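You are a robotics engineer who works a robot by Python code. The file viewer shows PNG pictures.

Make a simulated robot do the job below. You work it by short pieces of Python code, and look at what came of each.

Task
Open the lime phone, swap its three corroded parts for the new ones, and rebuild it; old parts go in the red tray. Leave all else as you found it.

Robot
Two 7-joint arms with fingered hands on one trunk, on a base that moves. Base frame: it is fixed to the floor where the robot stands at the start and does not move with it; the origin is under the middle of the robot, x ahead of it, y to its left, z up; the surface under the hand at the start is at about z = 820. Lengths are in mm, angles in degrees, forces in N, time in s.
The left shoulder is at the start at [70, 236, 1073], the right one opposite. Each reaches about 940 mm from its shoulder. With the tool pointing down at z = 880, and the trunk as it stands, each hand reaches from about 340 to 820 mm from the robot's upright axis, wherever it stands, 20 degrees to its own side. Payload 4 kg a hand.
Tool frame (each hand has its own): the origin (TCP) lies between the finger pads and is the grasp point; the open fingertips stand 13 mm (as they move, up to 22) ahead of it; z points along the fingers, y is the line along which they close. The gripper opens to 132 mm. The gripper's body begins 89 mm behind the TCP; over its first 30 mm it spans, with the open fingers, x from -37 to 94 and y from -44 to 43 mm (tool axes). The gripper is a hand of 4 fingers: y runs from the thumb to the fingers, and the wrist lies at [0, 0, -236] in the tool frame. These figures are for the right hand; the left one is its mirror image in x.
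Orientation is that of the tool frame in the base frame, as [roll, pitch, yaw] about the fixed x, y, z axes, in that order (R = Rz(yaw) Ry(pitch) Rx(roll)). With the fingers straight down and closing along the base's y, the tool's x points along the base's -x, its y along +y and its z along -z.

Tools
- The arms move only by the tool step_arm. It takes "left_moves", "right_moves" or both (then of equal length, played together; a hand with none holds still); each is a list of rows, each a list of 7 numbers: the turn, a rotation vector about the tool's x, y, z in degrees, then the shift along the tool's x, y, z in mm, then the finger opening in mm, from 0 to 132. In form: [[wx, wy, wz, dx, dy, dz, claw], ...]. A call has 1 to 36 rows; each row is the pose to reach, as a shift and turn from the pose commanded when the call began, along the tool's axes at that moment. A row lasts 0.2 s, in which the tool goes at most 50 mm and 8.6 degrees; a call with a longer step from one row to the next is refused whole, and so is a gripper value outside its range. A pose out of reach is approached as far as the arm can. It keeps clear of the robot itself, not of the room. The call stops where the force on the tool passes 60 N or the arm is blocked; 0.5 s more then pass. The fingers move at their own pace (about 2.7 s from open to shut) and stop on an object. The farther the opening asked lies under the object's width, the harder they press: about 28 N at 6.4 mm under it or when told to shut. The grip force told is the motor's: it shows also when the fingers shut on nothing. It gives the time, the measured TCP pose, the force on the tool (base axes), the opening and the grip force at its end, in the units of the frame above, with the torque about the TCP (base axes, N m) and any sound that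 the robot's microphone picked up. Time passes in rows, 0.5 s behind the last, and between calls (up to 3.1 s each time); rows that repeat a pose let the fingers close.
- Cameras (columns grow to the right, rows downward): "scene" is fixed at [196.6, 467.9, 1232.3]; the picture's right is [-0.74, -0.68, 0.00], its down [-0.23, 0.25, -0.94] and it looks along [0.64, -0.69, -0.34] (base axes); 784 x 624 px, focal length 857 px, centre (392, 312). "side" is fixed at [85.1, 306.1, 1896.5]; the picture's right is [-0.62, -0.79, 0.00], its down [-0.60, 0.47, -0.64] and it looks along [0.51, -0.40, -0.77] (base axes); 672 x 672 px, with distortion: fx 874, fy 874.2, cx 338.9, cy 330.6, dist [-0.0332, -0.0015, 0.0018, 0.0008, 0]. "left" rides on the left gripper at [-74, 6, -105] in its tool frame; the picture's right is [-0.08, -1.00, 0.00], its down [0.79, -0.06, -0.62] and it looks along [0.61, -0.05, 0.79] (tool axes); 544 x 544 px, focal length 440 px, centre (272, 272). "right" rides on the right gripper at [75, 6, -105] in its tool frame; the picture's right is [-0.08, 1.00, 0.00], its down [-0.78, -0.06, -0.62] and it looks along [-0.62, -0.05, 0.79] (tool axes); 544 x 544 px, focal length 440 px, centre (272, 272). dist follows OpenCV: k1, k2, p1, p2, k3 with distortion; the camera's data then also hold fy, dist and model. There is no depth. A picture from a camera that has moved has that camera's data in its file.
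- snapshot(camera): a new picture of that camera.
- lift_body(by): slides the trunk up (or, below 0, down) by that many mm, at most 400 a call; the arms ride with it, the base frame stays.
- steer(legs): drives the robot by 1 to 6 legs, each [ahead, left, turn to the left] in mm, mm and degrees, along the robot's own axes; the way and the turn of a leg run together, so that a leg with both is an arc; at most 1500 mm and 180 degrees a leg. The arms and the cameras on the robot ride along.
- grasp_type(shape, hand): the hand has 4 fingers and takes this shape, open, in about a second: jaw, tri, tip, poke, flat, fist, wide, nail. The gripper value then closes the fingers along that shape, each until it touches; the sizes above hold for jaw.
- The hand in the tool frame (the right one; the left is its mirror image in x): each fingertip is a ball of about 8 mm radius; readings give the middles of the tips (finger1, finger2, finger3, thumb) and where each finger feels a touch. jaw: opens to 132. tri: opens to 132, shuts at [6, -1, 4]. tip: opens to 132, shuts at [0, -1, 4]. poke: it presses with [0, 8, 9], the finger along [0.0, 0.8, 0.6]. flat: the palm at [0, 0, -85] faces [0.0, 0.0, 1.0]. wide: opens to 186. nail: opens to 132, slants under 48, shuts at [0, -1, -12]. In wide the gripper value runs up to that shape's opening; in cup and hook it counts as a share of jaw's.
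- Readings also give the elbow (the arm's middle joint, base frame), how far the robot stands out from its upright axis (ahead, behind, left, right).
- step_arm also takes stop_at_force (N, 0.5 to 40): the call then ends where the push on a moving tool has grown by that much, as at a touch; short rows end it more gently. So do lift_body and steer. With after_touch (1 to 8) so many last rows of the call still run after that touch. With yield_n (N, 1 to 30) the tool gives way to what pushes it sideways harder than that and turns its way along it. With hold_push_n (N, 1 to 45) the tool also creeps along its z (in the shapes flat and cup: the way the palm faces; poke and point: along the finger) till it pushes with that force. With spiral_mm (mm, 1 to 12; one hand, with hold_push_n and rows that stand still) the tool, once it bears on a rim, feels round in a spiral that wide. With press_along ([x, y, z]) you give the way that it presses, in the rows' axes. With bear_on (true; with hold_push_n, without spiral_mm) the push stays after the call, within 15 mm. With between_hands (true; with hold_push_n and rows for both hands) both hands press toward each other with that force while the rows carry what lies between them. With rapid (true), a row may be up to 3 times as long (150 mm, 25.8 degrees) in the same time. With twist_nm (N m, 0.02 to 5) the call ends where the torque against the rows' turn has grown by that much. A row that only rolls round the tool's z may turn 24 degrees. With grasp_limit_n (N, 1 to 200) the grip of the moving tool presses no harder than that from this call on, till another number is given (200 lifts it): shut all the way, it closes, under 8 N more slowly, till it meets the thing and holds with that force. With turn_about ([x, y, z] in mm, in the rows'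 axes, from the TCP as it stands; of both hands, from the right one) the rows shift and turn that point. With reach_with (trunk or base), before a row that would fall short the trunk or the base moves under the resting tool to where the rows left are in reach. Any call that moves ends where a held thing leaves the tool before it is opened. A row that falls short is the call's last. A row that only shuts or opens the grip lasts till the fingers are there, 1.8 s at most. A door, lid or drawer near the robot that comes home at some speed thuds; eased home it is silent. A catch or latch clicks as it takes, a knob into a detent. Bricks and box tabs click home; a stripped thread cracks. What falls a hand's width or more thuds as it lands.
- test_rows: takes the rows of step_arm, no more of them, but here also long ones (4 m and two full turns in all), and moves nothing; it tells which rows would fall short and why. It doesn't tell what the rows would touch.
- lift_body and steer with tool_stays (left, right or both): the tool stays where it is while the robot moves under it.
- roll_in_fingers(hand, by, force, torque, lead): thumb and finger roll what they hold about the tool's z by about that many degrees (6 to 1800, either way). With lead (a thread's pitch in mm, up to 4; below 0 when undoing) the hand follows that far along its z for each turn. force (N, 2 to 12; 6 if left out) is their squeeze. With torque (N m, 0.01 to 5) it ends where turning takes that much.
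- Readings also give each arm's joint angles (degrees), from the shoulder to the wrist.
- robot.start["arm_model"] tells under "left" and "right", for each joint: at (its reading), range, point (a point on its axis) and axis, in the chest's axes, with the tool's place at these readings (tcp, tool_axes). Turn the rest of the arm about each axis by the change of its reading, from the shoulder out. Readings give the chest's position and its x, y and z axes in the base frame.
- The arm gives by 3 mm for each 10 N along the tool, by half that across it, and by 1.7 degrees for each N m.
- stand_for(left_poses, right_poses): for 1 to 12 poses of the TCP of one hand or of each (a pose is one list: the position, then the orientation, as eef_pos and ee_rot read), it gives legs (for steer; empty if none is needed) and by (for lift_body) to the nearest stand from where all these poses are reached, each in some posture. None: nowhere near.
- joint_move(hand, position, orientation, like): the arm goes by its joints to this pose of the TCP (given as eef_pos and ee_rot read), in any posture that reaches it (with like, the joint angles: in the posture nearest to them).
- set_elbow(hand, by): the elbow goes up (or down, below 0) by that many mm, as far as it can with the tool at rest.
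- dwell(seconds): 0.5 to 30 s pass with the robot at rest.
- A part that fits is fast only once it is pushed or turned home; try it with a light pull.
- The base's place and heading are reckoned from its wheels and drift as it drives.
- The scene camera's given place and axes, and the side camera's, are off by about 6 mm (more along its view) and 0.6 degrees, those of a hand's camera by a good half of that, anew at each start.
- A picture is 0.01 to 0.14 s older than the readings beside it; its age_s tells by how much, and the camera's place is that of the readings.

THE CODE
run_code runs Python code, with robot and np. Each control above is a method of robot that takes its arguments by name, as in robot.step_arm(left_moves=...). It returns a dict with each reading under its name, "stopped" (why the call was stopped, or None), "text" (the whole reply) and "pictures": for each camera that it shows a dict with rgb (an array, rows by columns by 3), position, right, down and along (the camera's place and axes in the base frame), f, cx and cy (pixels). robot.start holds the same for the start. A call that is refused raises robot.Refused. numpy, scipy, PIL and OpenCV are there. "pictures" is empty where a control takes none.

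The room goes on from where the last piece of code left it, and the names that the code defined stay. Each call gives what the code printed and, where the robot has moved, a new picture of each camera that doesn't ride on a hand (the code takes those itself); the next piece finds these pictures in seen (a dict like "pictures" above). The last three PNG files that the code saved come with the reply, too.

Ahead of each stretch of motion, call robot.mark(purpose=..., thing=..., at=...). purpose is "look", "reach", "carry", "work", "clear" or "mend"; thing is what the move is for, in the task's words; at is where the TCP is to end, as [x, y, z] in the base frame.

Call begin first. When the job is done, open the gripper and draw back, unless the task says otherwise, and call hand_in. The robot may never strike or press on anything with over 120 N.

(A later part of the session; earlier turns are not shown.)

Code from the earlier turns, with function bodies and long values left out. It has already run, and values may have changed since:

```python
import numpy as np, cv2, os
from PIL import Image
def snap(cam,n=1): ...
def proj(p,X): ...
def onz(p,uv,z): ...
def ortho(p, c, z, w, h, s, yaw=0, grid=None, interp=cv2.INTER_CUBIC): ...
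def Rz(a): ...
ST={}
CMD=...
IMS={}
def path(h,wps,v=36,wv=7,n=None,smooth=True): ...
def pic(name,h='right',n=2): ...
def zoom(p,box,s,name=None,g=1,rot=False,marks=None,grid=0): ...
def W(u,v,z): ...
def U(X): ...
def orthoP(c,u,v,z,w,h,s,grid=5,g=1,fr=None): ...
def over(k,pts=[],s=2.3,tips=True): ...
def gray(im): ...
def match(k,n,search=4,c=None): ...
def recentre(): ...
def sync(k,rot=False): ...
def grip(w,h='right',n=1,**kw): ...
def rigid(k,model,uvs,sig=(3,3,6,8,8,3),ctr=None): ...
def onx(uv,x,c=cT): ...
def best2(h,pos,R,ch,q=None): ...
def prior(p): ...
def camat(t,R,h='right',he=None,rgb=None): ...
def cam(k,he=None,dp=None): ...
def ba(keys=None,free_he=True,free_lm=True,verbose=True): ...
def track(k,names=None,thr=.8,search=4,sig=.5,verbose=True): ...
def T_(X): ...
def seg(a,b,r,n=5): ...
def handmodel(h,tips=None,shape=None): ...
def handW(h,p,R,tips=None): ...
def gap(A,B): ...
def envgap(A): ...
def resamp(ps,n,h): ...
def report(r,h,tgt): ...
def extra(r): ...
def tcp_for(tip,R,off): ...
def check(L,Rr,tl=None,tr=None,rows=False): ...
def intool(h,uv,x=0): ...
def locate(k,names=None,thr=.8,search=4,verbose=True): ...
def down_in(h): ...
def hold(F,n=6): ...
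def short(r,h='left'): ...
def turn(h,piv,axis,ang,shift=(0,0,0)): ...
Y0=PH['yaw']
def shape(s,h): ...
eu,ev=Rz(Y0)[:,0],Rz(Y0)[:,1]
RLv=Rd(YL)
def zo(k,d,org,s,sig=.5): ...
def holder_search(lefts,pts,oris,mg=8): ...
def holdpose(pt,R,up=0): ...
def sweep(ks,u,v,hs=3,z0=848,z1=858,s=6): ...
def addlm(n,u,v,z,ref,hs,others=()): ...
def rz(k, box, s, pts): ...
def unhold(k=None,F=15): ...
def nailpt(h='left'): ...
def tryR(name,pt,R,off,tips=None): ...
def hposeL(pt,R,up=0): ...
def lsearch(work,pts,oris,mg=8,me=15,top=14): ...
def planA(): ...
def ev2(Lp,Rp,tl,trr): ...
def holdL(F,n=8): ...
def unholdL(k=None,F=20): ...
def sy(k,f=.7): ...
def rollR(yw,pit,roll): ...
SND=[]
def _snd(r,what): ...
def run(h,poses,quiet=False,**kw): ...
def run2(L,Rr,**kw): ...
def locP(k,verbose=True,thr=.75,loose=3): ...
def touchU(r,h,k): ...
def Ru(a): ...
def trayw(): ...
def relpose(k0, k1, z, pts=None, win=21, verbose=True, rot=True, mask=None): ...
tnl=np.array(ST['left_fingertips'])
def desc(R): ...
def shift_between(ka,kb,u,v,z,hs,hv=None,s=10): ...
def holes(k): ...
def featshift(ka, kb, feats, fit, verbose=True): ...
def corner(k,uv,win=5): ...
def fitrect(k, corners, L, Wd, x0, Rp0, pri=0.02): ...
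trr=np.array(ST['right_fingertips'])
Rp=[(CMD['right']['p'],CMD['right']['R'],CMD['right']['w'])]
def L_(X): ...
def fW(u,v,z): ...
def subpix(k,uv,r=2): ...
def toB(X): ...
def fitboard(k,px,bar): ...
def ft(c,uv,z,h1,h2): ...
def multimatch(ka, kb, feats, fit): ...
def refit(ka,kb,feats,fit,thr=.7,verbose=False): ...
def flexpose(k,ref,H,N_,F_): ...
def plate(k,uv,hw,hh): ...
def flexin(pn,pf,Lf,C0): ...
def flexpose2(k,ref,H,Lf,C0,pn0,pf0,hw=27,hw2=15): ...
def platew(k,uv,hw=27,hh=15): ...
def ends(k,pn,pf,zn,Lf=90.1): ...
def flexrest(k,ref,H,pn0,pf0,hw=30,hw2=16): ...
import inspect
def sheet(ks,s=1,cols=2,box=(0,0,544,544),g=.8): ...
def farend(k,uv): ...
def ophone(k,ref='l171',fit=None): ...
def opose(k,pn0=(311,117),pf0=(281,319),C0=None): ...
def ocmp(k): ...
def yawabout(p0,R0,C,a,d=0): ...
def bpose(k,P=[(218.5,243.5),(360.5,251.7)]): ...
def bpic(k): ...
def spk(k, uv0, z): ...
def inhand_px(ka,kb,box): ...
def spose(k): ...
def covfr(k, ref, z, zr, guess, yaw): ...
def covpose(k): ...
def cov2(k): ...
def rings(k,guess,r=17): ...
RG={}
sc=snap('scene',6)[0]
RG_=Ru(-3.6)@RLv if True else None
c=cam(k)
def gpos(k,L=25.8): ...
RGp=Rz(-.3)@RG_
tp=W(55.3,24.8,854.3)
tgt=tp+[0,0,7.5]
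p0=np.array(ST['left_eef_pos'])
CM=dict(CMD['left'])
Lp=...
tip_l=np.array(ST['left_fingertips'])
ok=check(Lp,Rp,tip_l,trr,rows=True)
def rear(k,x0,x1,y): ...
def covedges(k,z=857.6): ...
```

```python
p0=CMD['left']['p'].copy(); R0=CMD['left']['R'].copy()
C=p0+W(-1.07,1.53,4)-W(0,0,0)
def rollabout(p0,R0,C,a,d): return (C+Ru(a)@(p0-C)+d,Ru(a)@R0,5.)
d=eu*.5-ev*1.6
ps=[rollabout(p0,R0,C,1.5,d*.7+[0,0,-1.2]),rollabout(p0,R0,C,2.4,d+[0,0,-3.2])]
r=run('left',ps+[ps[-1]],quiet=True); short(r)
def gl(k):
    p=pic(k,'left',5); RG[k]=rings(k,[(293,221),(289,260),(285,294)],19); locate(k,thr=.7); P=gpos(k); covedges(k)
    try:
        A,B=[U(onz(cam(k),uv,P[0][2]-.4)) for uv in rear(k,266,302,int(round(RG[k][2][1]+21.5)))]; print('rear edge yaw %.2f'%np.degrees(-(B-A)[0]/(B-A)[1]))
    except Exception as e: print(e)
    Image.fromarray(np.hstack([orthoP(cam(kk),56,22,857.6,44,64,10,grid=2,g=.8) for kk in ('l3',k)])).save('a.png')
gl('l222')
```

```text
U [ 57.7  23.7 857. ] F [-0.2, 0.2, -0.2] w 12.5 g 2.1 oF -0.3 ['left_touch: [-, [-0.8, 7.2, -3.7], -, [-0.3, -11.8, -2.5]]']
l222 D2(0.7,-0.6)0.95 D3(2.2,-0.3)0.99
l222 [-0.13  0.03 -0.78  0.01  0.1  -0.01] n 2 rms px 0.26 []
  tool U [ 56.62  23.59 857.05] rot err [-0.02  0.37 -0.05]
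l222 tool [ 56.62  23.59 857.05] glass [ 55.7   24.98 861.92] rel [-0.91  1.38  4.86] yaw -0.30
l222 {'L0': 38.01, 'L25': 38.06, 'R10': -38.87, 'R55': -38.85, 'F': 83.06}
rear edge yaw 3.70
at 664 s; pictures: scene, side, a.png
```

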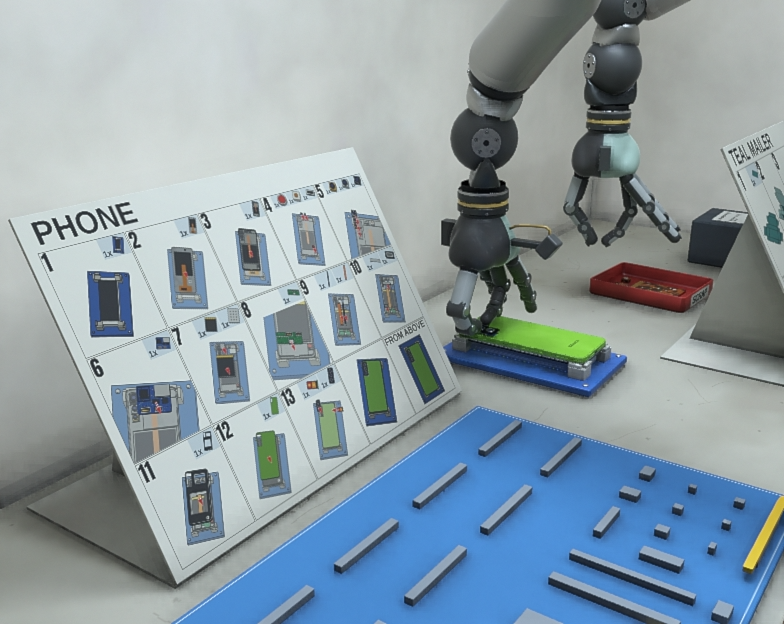

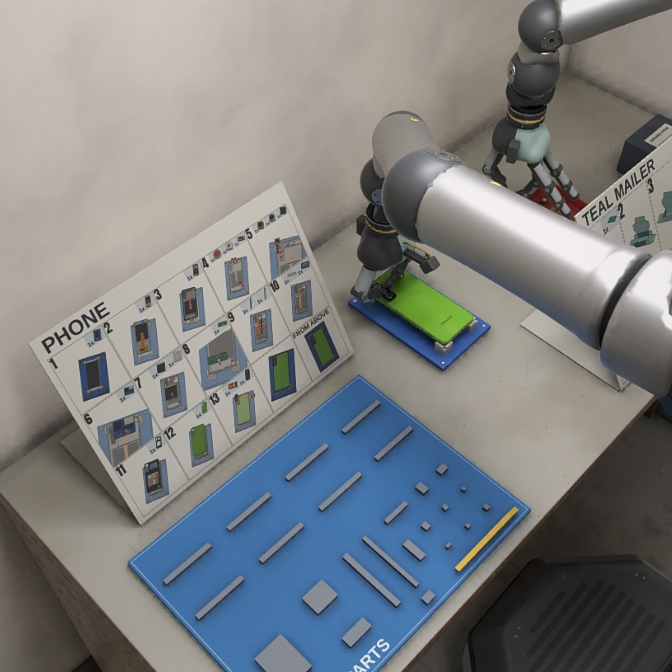

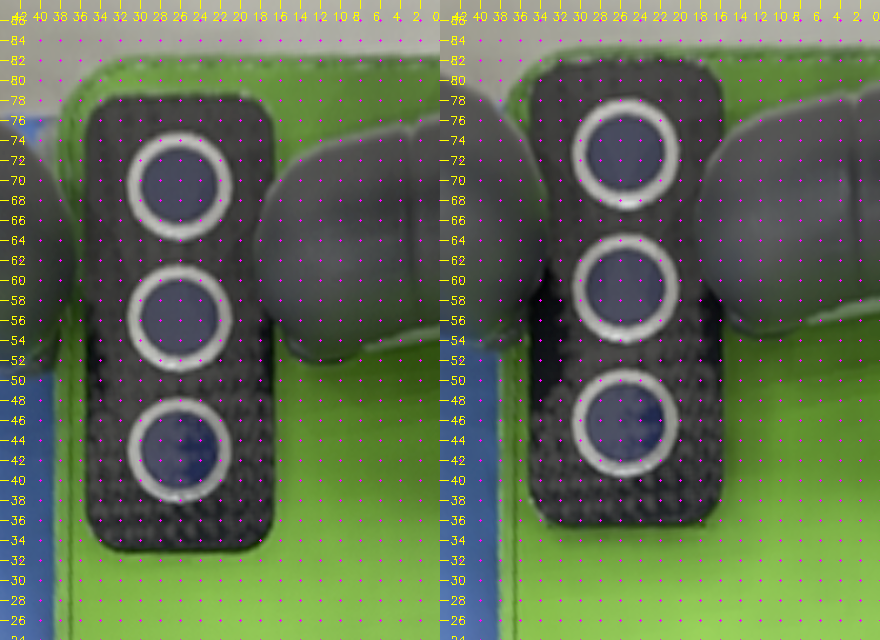

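```python
robot.mark(purpose='work',thing='camera glass',at=W(56.1,23.9,854.8).round(1).tolist())
p0=CMD['left']['p'].copy(); R0=Rz(.25)@CMD['left']['R']
d=-eu*.55+ev*.3
r=run('left',[(p0+d,R0,5.)]*7,quiet=True,hold_push_n=2.5,press_along=down_in('left')); short(r)
gl('l223')
```

```text
!!!! heard: snap
U [ 55.5  22.4 854.1] F [1.0, 0.3, 2.5] w 12.7 g 1.7 oF 0.3 ['left_mean force: [0.34, 0.22, 1.19]', 'left_touch: [-, [-0.6, 9.9, -3.1], -, [0.2, -11.3, -4.0]]', 'heard: snap']
l223 D2(-0.0,-2.0)0.95 D3(0.7,-1.4)0.98
l223 [ 0.29  1.42 -0.67  0.06  0.02 -0.01] n 2 rms px 0.35 []
  tool U [ 55.98  24.28 854.41] rot err [0.19 0.18 0.05]
l223 tool [ 55.98  24.28 854.41] glass [ 54.79  25.77 859.98] rel [-1.18  1.5   5.57] yaw 0.22
l223 {'L0': 38.35, 'L25': 38.44, 'R10': -38.64, 'R55': -38.46, 'F': 82.63}
rear edge yaw 1.67
at 665 s; pictures: scene, side, a.png
```

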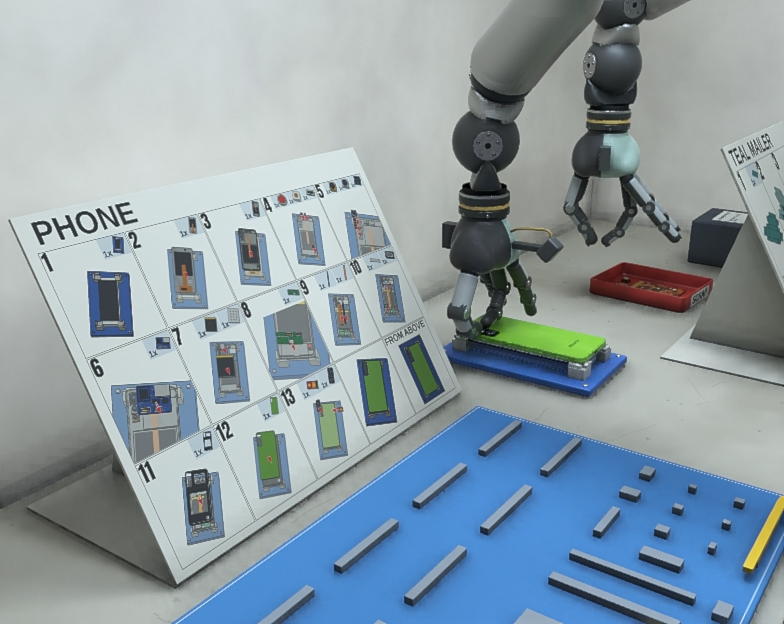

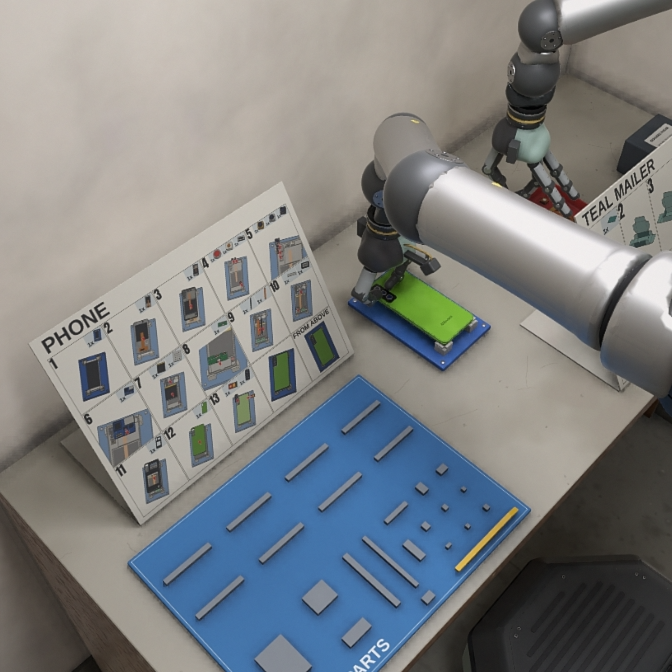

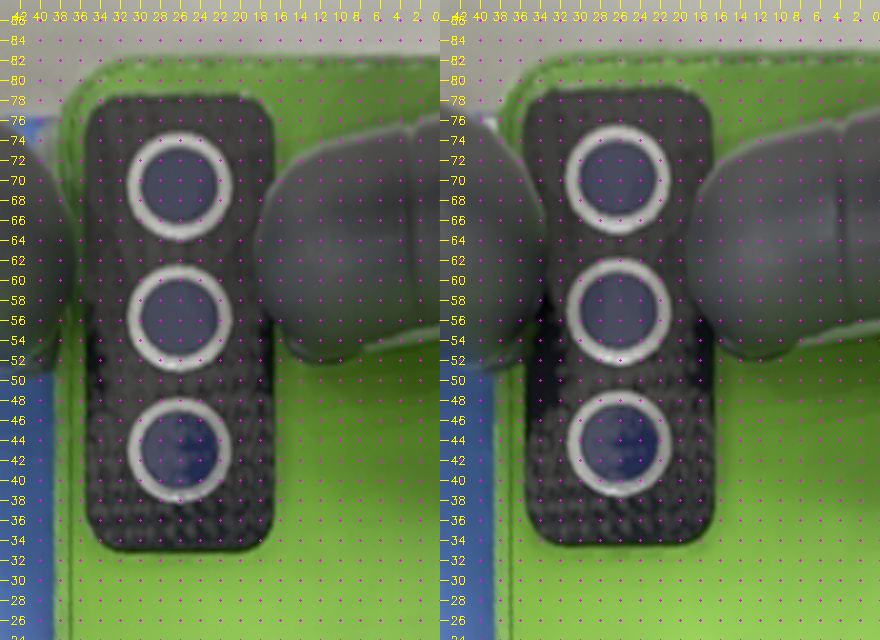

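```python
p0=CMD['left']['p'].copy(); R0=CMD['left']['R'].copy()
robot.mark(purpose='work',thing='camera glass',at=(p0+[0,0,2]).round(1).tolist())
r=run('left',[(p0+[0,0,1.3],R0,5.),(p0+[0,0,2.3],R0,5.),(p0+[0,0,2.3],R0,5.),(p0+[0,0,2.3],R0,5.)],quiet=True); short(r)
gl('l224')
```

```text
U [ 55.7  22.9 854.6] F [-0.7, 0.8, -0.8] w 12.5 g 2.5 oF 0.1 ['left_mean force: [-0.36, -0.08, -0.75]', 'left_touch: [-, [-1.1, 7.9, -4.3], -, [0.3, -9.8, -3.1]]']
l224 D2(0.3,-2.4)0.95 D3(1.7,-1.8)0.98
l224 [ 0.26  1.55 -1.08  0.06  0.05 -0.01] n 2 rms px 0.36 []
  tool U [ 56.1   24.73 855.02] rot err [0.18 0.23 0.06]
l224 tool [ 56.1   24.73 855.02] glass [ 54.76  26.25 860.53] rel [-1.34  1.52  5.5 ] yaw 0.15
l224 {'L0': 38.97, 'L25': 39.01, 'R10': -38.14, 'R55': -38.03, 'F': 83.09}
rear edge yaw 0.60
at 666 s; pictures: scene, side, a.png
```

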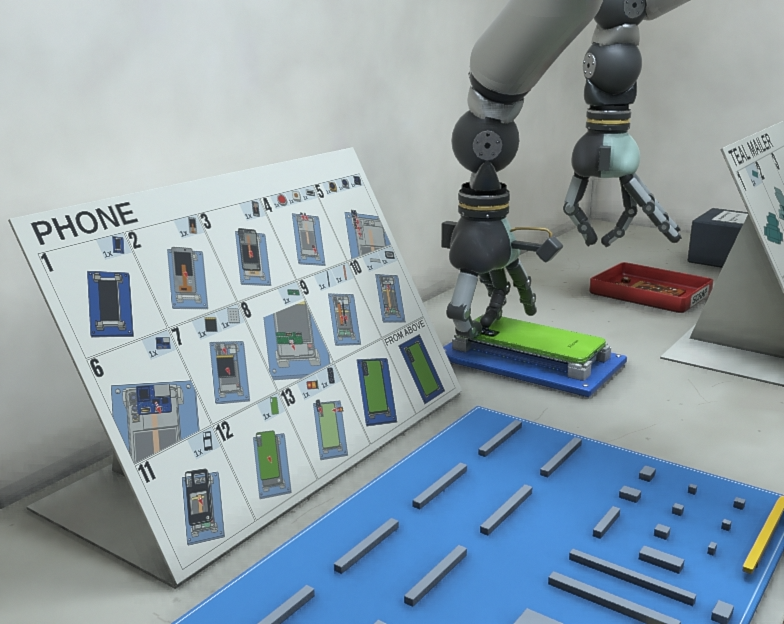

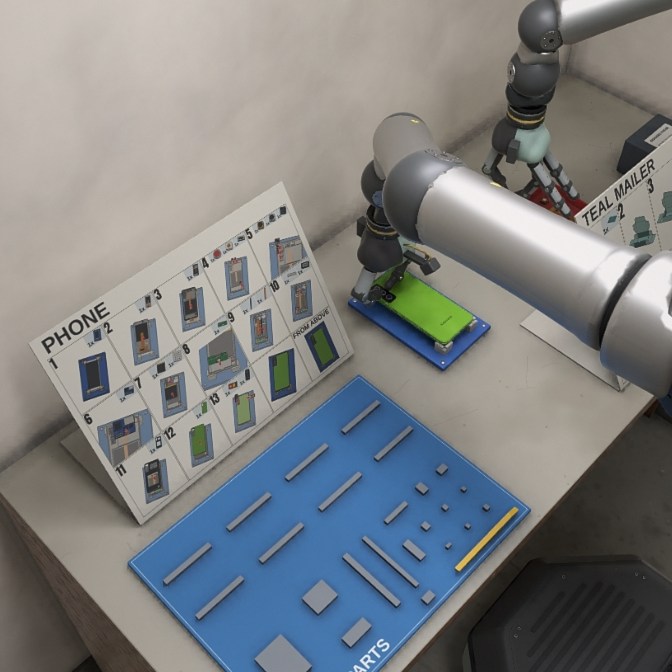

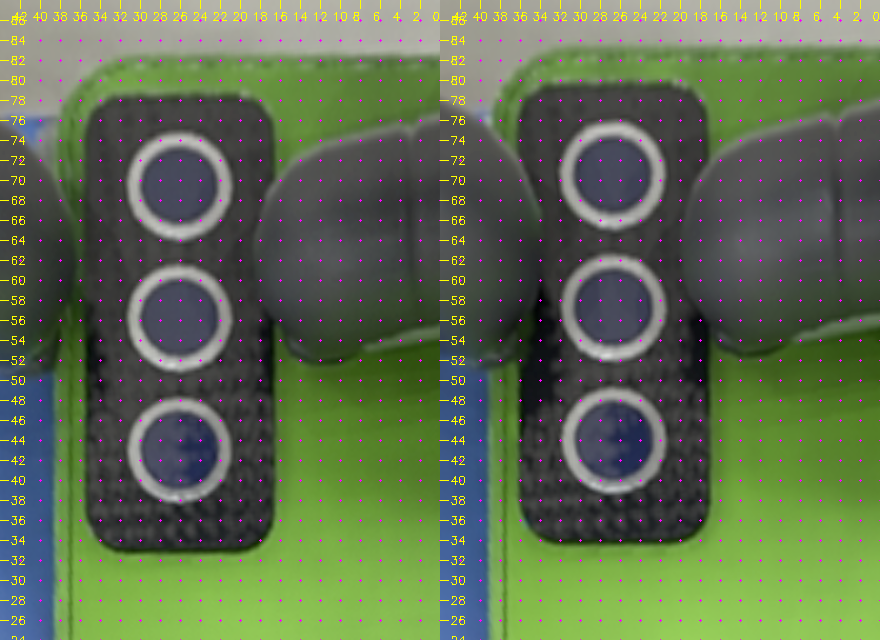

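```python
p0=CMD['left']['p'].copy(); R0=CMD['left']['R'].copy()
pl=p0+[0,0,-.9]; t1=W(10,10,935)
robot.mark(purpose='clear',thing='camera glass',at=t1.round(1).tolist())
Lp=[(pl,R0,5.),(pl,R0,18.),(pl+[0,0,2],R0,19.),(pl+[0,0,9],R0,22.),(pl+[0,0,24],R0,28.)]
CM=dict(CMD['left']); CMD['left'].update(p=Lp[-1][0],w=28.)
Lp+=path('left',[(W(40,20,905),RLv,45),(t1,RLv,70)],v=22)
CMD['left'].update(CM)
print(check(Lp,Rp,tnl,trr,rows=True))
r=run('left',Lp,quiet=True); short(r)
k='l225'; p=pic(k,'left',6); locate(k,thr=.7)
Image.fromarray(zoom(p,(120,0,440,340),3,g=.8)).save('a.png')
pr,_=snap('right',4); Image.fromarray(zoom(pr,(0,0,544,544),1.8,g=.8)).save('b.png'); print(SND)
```

```text
rows 11 hand gap min 120 end 120 env L 39 R 140
['every row is in reach']
True
!!!! heard: pop
U [ 11.3  10.6 934.1] F [-0.4, -1.2, -0.1] w 56.0 g 0.1 oF 1.0 ['heard: pop']
l225 S3(0.2,-1.1)0.97 D1(-0.0,-1.2)0.97 D3(0.5,-1.2)0.99
l225 [ 0.11  0.8  -0.28  0.04  0.04  0.1 ] n 3 rms px 0.46 []
  tool U [ 10.49  11.44 934.48] rot err [0.06 0.16 0.13]
[(332.6, 'right', 'heard: pop'), (387.1, 'right', 'heard: pop'), (443.0, 'left', 'heard: snap'), (460.1, 'right', 'heard: snap'), (476.8, 'left', 'heard: snap'), (513.4, 'left', 'heard: snap'), (554.6, 'left', 'heard: snap'), (591.6, 'left', 'heard: snap'), (602.4, 'left', 'heard: snap'), (624.0, 'left', 'heard: snap'), (645.1, 'left', 'heard: snap'), (665.4, 'left', 'heard: snap'), (669.6, 'left', 'heard: pop')]
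at 670 s; pictures: scene, side, a.png, b.png
```

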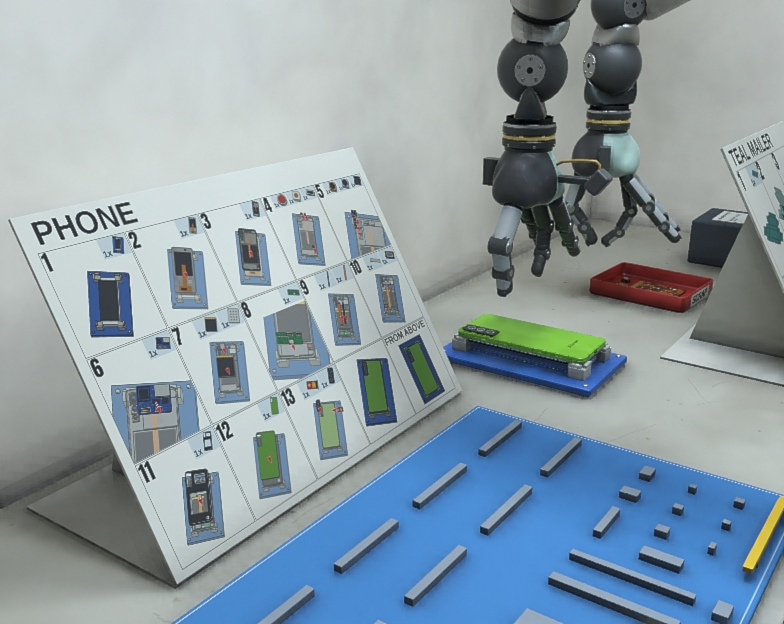

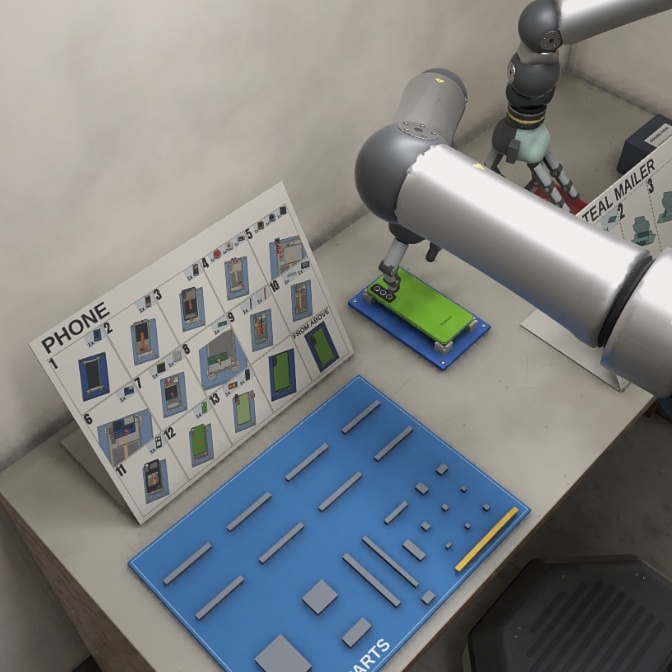

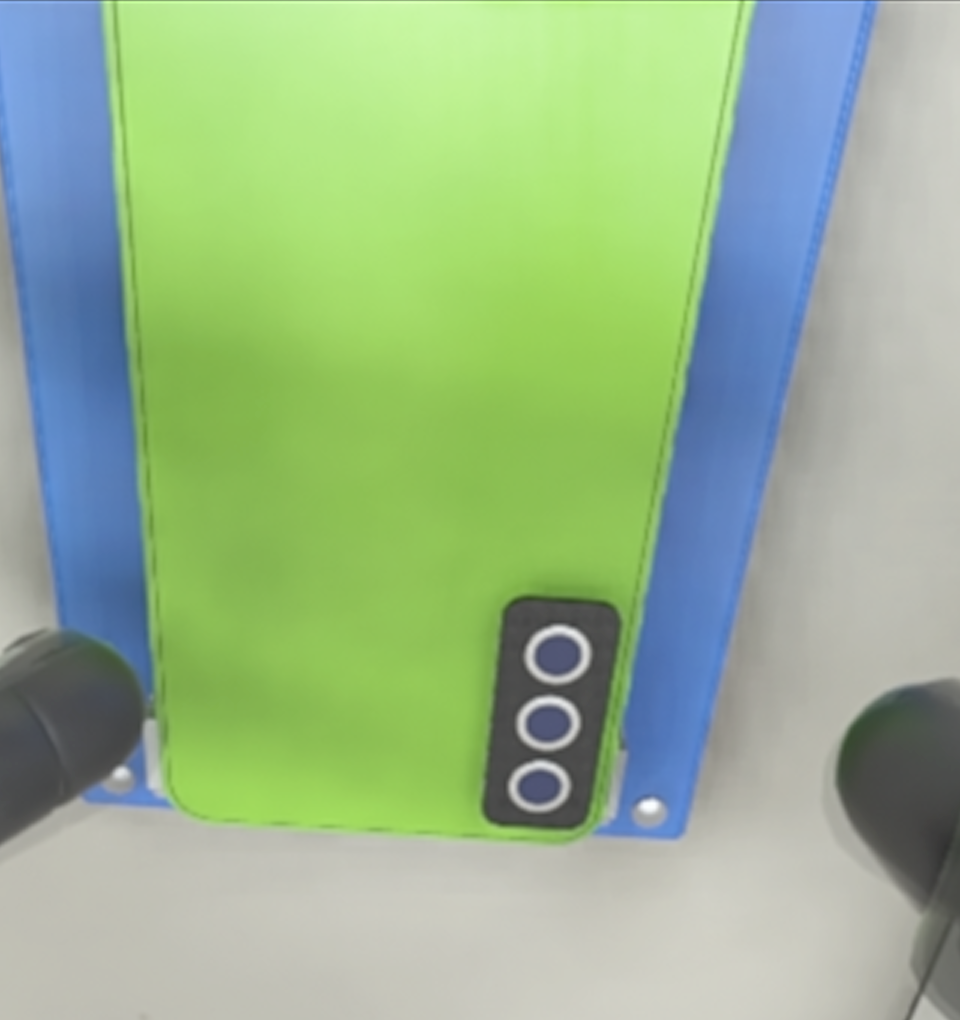

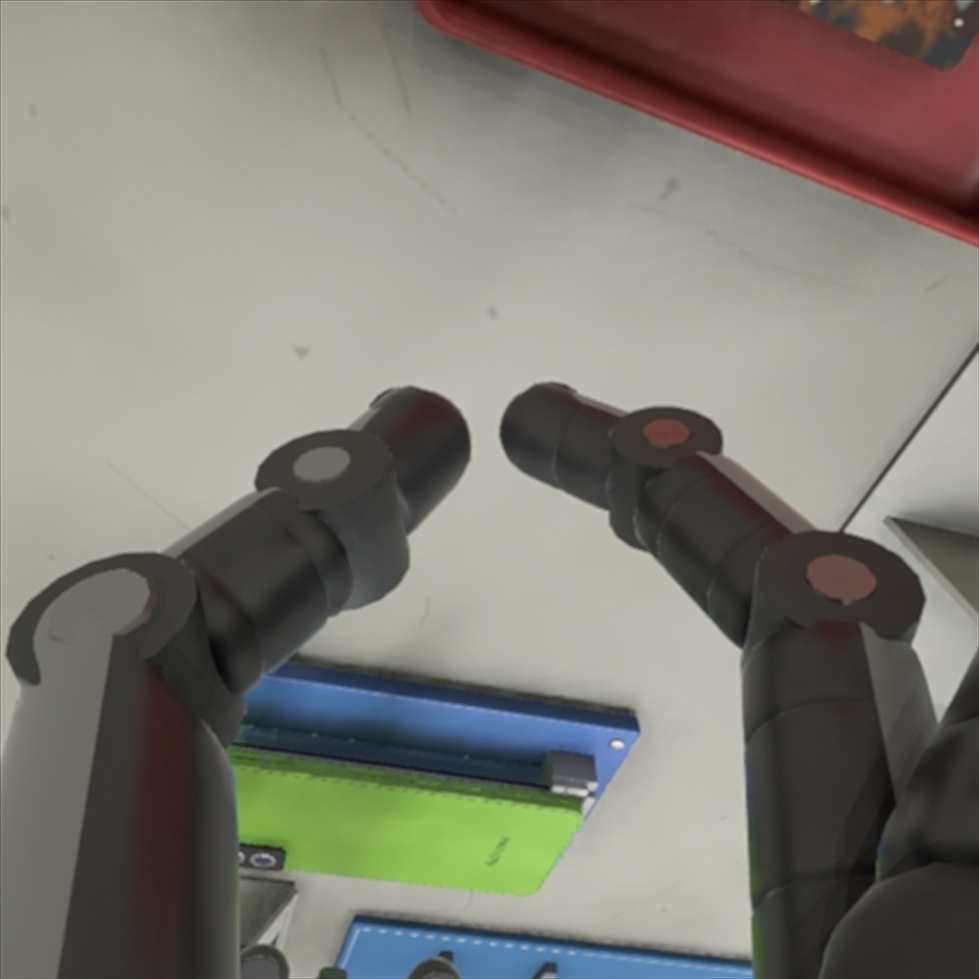

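```python
k='l225'; RG[k]=rings(k,[(306,218),(303,241),(300,262)],12); gpos(k); covedges(k)
c=cam(k); print([U(onz(c,uv,859.9))[:2].round(2).tolist() for uv in RG[k]])
Image.fromarray(np.hstack([orthoP(cam(kk),56,22,857.6,44,64,10,grid=2,g=.8) for kk in ('l1',k)])).save('a.png')
sc=snap('scene',10)[0]; sd=snap('side',10)[0]
s0=robot.start['pictures']['scene']
Image.fromarray(np.vstack([zoom(s0,(445,300,625,390),6),zoom(sc,(445,300,625,390),6)])).save('b.png')
Image.fromarray(np.vstack([zoom(s0,(450,305,530,355),13),zoom(sc,(450,305,530,355),13)])).save('c.png')
```

```text
Traceback (most recent call last):
  File "code391", line 1, in <module>
    k='l225'; RG[k]=rings(k,[(306,218),(303,241),(300,262)],12); gpos(k); covedges(k)
                                                                 ~~~~^^^
  File "code381", line 5, in gpos
    z=brentq(lambda z:np.linalg.norm(onz(c,RG[k][0],z)-onz(c,RG[k][2],z))-L,t[2]-70,t[2]+30)
ValueError: f(a) and f(b) must have different signs
at 670 s; pictures: none, as the robot has not moved
```

```python
exec(inspect.getsource(gpos).replace('t[2]-70','t[2]-150'))
k='l225'; gpos(k); covedges(k)
c=cam(k); print([U(onz(c,uv,859.9))[:2].round(2).tolist() for uv in RG[k]])
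Image.fromarray(np.hstack([orthoP(cam(kk),56,22,857.6,44,64,10,grid=2,g=.8) for kk in ('l1',k)])).save('a.png')
sc=snap('scene',10)[0]; sd=snap('side',10)[0]
s0=robot.start['pictures']['scene']
Image.fromarray(np.vstack([zoom(s0,(445,300,625,390),5.5),zoom(sc,(445,300,625,390),5.5)])).save('b.png')
Image.fromarray(np.vstack([zoom(s0,(450,305,530,345),12),zoom(sc,(450,305,530,345),12)])).save('c.png')
```

```text
l225 tool [ 10.49  11.44 934.48] glass [ 54.44  25.71 861.4 ] rel [ 43.95  14.26 -73.08] yaw 0.19
l225 {'L0': 38.49, 'L25': 38.54, 'R10': -38.55, 'R55': -38.23, 'F': 83.18}
[[42.42, 25.86], [55.45, 25.9], [68.44, 25.94]]
at 670 s; pictures: a.png, b.png, c.png
```

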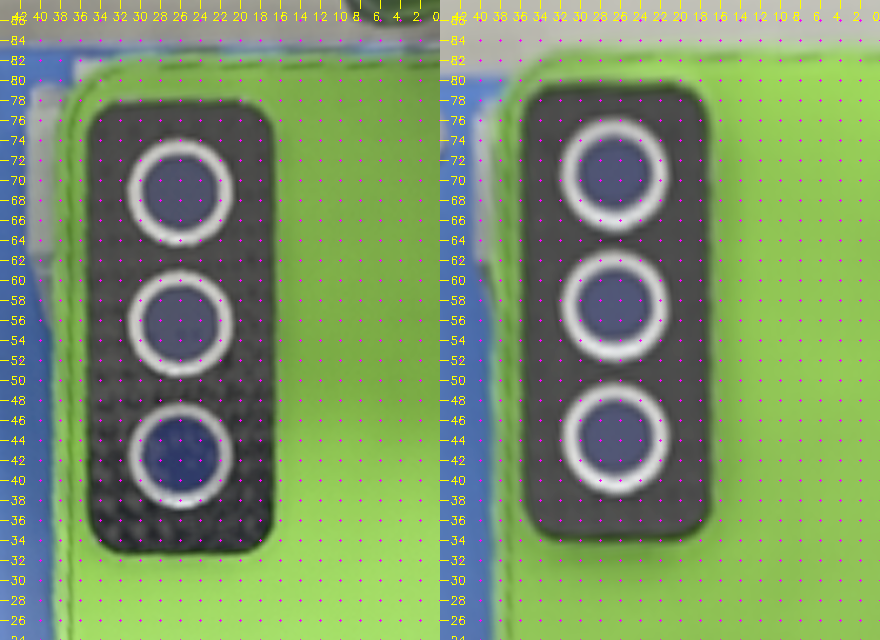

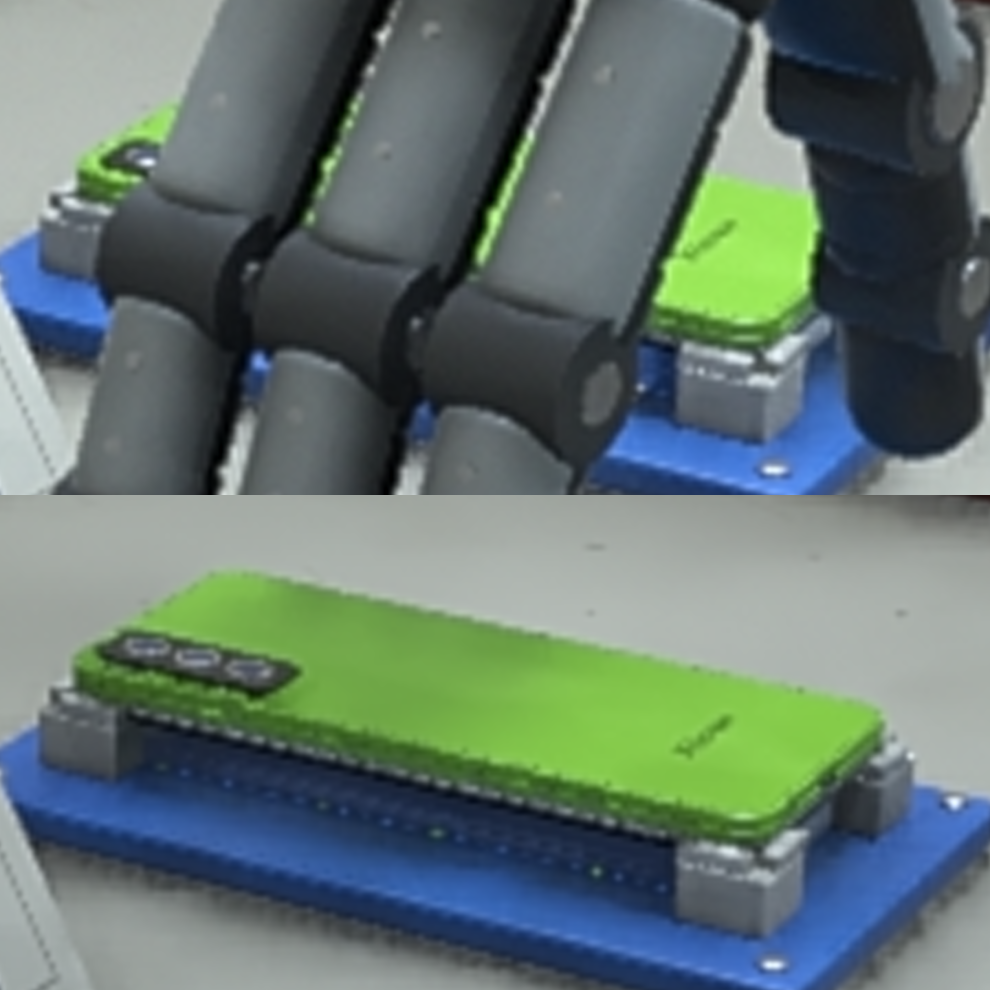

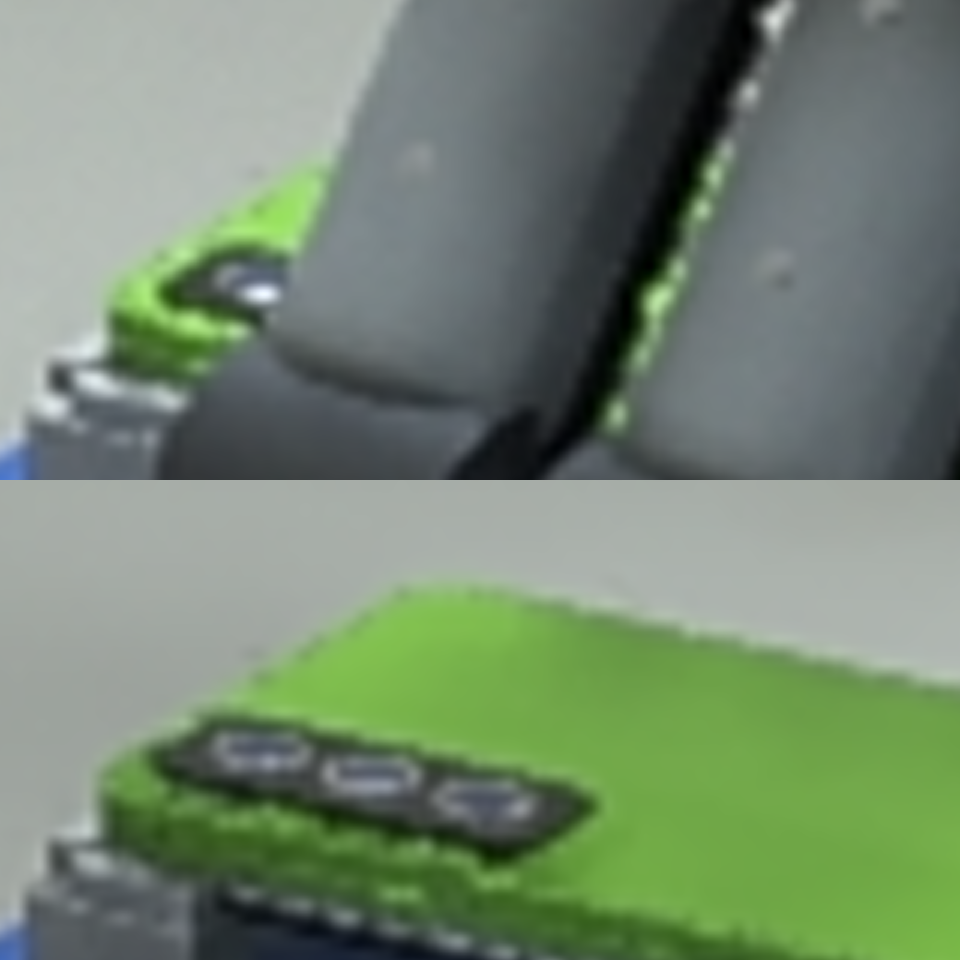

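```python
tgt=W(55.3,24.8,862.5)
robot.mark(purpose='mend',thing='camera glass',at=W(55.3,24.8,857).round(1).tolist())
Lp=path('left',[(W(50,23,885),RLv,8),(tgt+[0,0,7],RLv,2),(tgt,RLv,2)],v=13)
print(len(Lp))
r=run('left',Lp+[Lp[-1]],quiet=True,grasp_limit_n=15); short(r); print(r['left_fingertips'])
k='l226'; p=pic(k,'left',5); locate(k,thr=.7); covedges(k)
Image.fromarray(zoom(p,(150,120,420,340),3.5,g=.8,grid=20)).save('a.png')
```

```text
9
U [ 57.5  26.1 861.1] F [-0.3, 0.3, 0.8] w 0.0 g 0.1 oF 0.2 []
[[-23.0, 100.4, -10.8], [0.4, 3.4, -9.9], [22.9, 102.1, -12.7], [0.2, -12.8, -13.0]]
l226 S4(1.0,-0.8)0.71 D2(0.5,-0.7)0.97 D3(1.5,-0.5)1.00
l226 [-0.17  0.25 -0.64  0.02  0.06 -0.01] n 3 rms px 0.24 []
  tool U [ 56.45  26.03 861.6 ] rot err [0.04 0.18 0.04]
l226 {'L0': 38.75, 'L25': 38.79, 'R10': -38.14, 'R55': -38.08, 'F': 86.0}
at 673 s; pictures: scene, side, a.png
```

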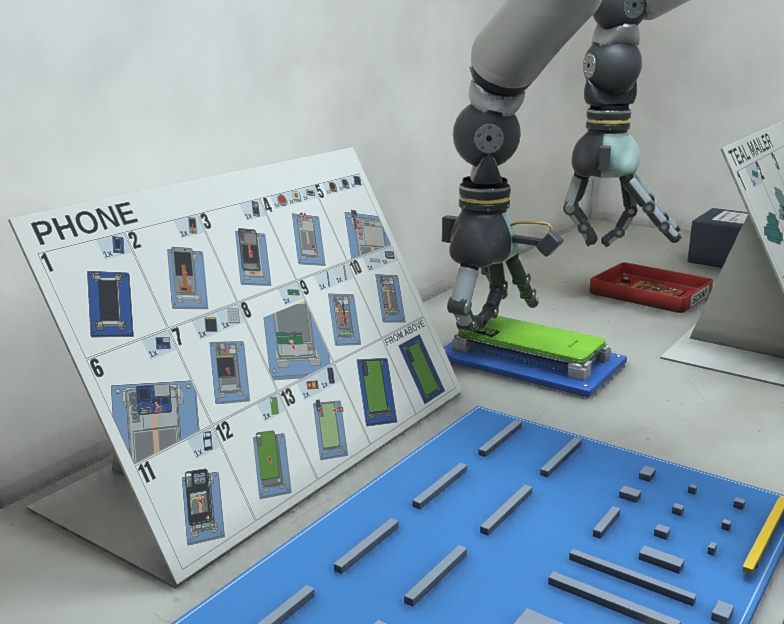

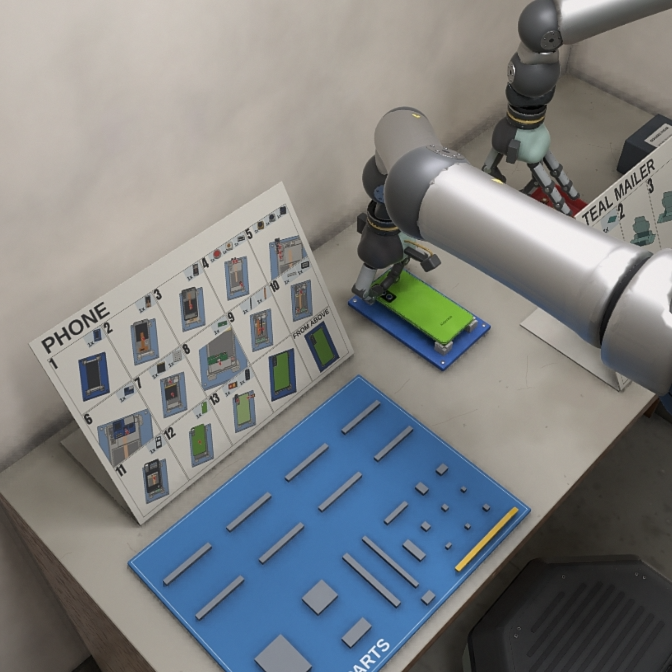

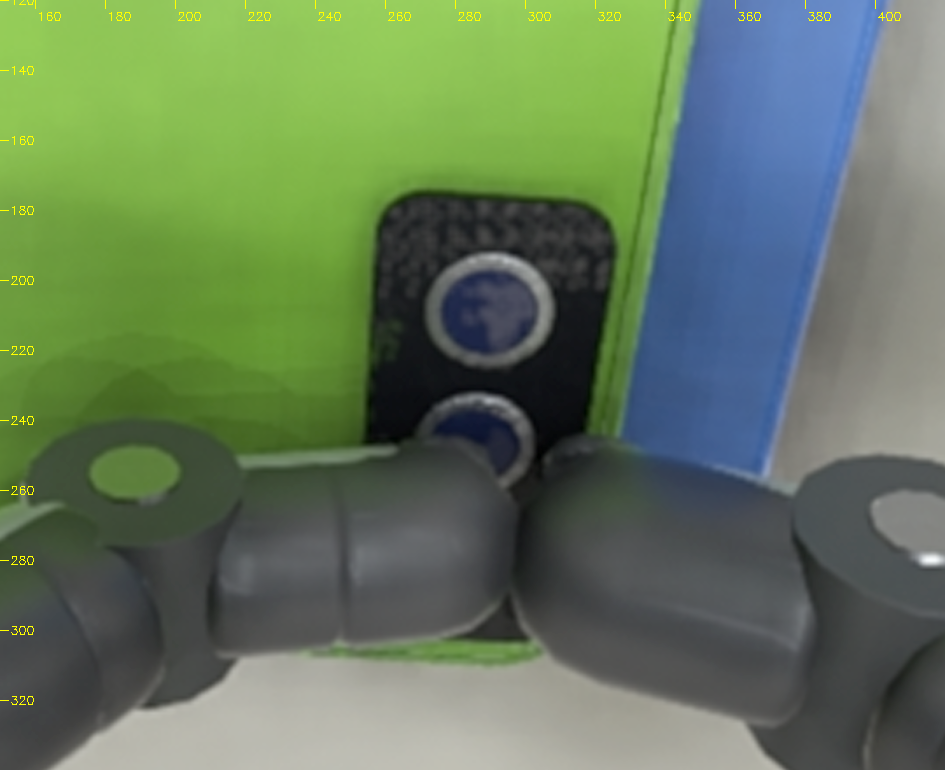

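```python
p0=CMD['left']['p'].copy(); R0=CMD['left']['R'].copy()
d=-eu*.6-ev*.8
r=run('left',[(p0+d,R0,2.)]*9,quiet=True,hold_push_n=4,press_along=down_in('left')); short(r)
k='l227'; p=pic(k,'left',5); locate(k,thr=.7); covedges(k)
Image.fromarray(np.hstack([orthoP(cam(kk),56,22,857.6,44,64,10,grid=2,g=.8) for kk in ('l223',k)])).save('a.png')
```

```text
!!!! heard: snap
U [ 56.2  25.5 855. ] F [1.0, 0.4, 4.4] w 0.0 g 14.3 oF 0.3 ['left_mean force: [0.22, 0.16, 2.32]', 'heard: snap']
l227 D3(0.4,0.6)0.98
l227 [-0.08 -0.4  -0.11 -0.01  0.02 -0.05] n 1 rms px 0.16 []
  tool U [ 55.85  24.92 855.45] rot err [-0.    0.11 -0.02]
l227 {'L0': 39.11, 'L25': 39.12, 'R10': -37.95, 'R55': -37.95, 'F': 82.75}
at 675 s; pictures: scene, side, a.png
```

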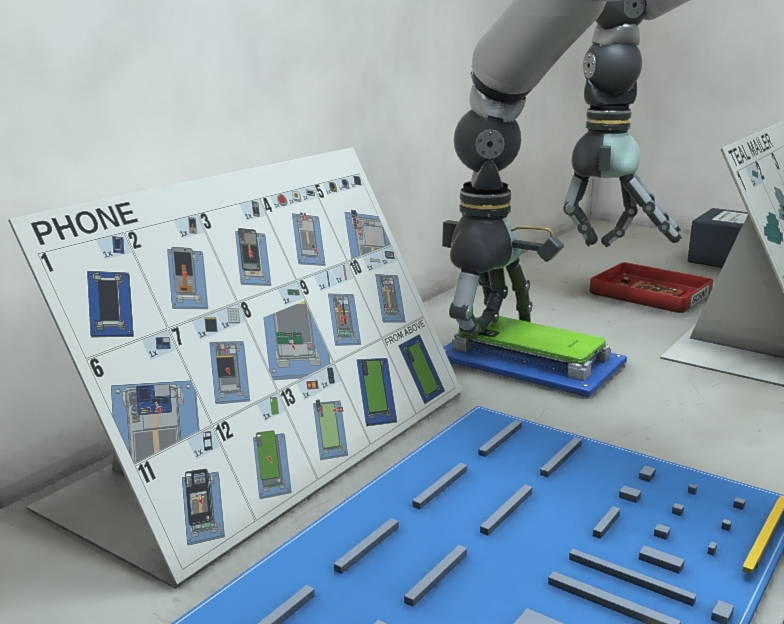

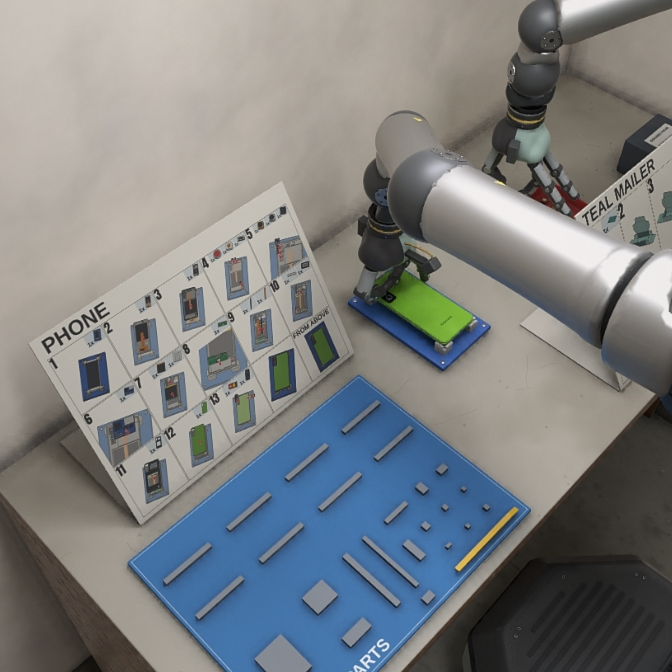

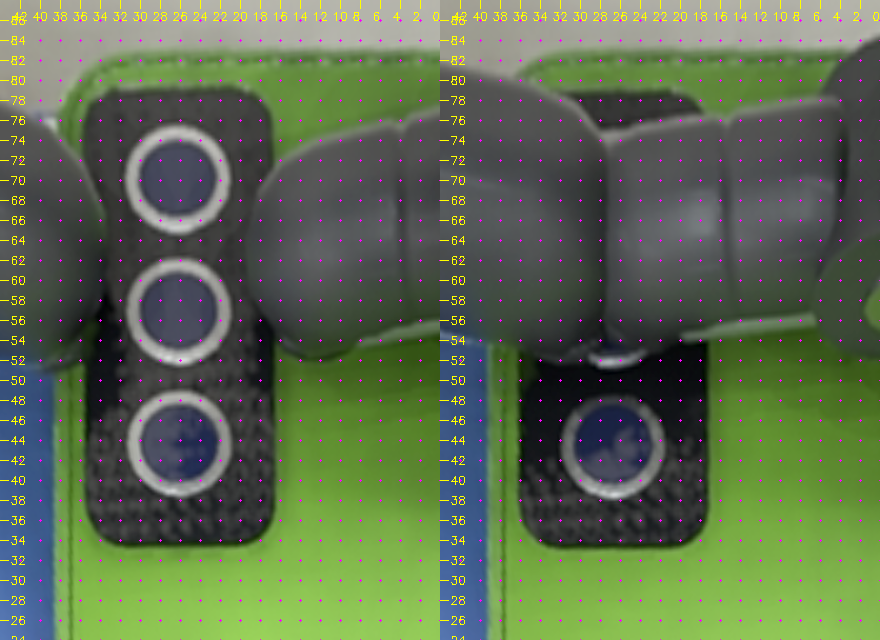

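```python
print(ST['left_fingertips'])
p0=np.array(ST['left_eef_pos']); R0=CMD['left']['R'].copy()
t1=W(50,27,898)
robot.mark(purpose='clear',thing='camera glass',at=t1.round(1).tolist())
Lp=[(p0+[0,0,4],R0,2.),(p0+[0,0,12],R0,2.),(p0+[0,0,23],R0,12.),(W(52,26,889),RLv,22.),(t1,RLv,32.),(t1,RLv,32.)]
r=run('left',Lp,quiet=True); short(r)
k='l228'; p=pic(k,'left',8); locate(k,thr=.7); covedges(k)
g=[proj(cam(k),W(u,25.9,859.9)) for u in (41.8,54.7,67.6)]; RG[k]=rings(k,g,14); gpos(k); gpos('l1')
print([U(onz(cam(k),uv,859.9))[:2].round(2).tolist() for uv in RG[k]])
Image.fromarray(np.hstack([orthoP(cam(kk),56,22,857.6,44,64,10,grid=2,g=.8) for kk in ('l1',k)])).save('a.png')
sc2=snap('scene',10)[0]
Image.fromarray(np.vstack([zoom(s,(450,308,530,342),11) for s in (s0,sc,sc2)])).save('c.png')
```

```text
[[-22.9, 78.2, 3.1], [-0.4, 4.4, -11.2], [23.2, 79.1, 4.2], [0.0, -8.1, -13.8]]
U [ 50.5  24.9 899.3] F [1.0, -0.5, 0.1] w 24.6 g 0.1 oF 0.1 []
l228 S3(0.8,0.4)0.99 S4(0.9,0.1)0.92 D2(0.4,-0.3)0.98 D3(1.2,0.0)0.96
l228 [-0.21 -0.12 -0.57 -0.    0.04 -0.  ] n 4 rms px 0.56 []
  tool U [ 49.38  25.63 898.63] rot err [0.01 0.16 0.04]
l228 {'L0': 38.99, 'L25': 39.03, 'R10': -38.18, 'R55': -38.1, 'F': 83.25}
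l228 tool [ 49.38  25.63 898.63] glass [ 54.81  26.18 860.1 ] rel [  5.43   0.55 -38.53] yaw 0.09
l1 tool [ 57.64  30.16 901.22] glass [ 53.95  25.66 860.34] rel [ -3.69  -4.5  -40.89] yaw 0.00
[[42.01, 26.18], [54.91, 26.18], [67.85, 26.22]]
at 677 s; pictures: scene, side, a.png, c.png
```

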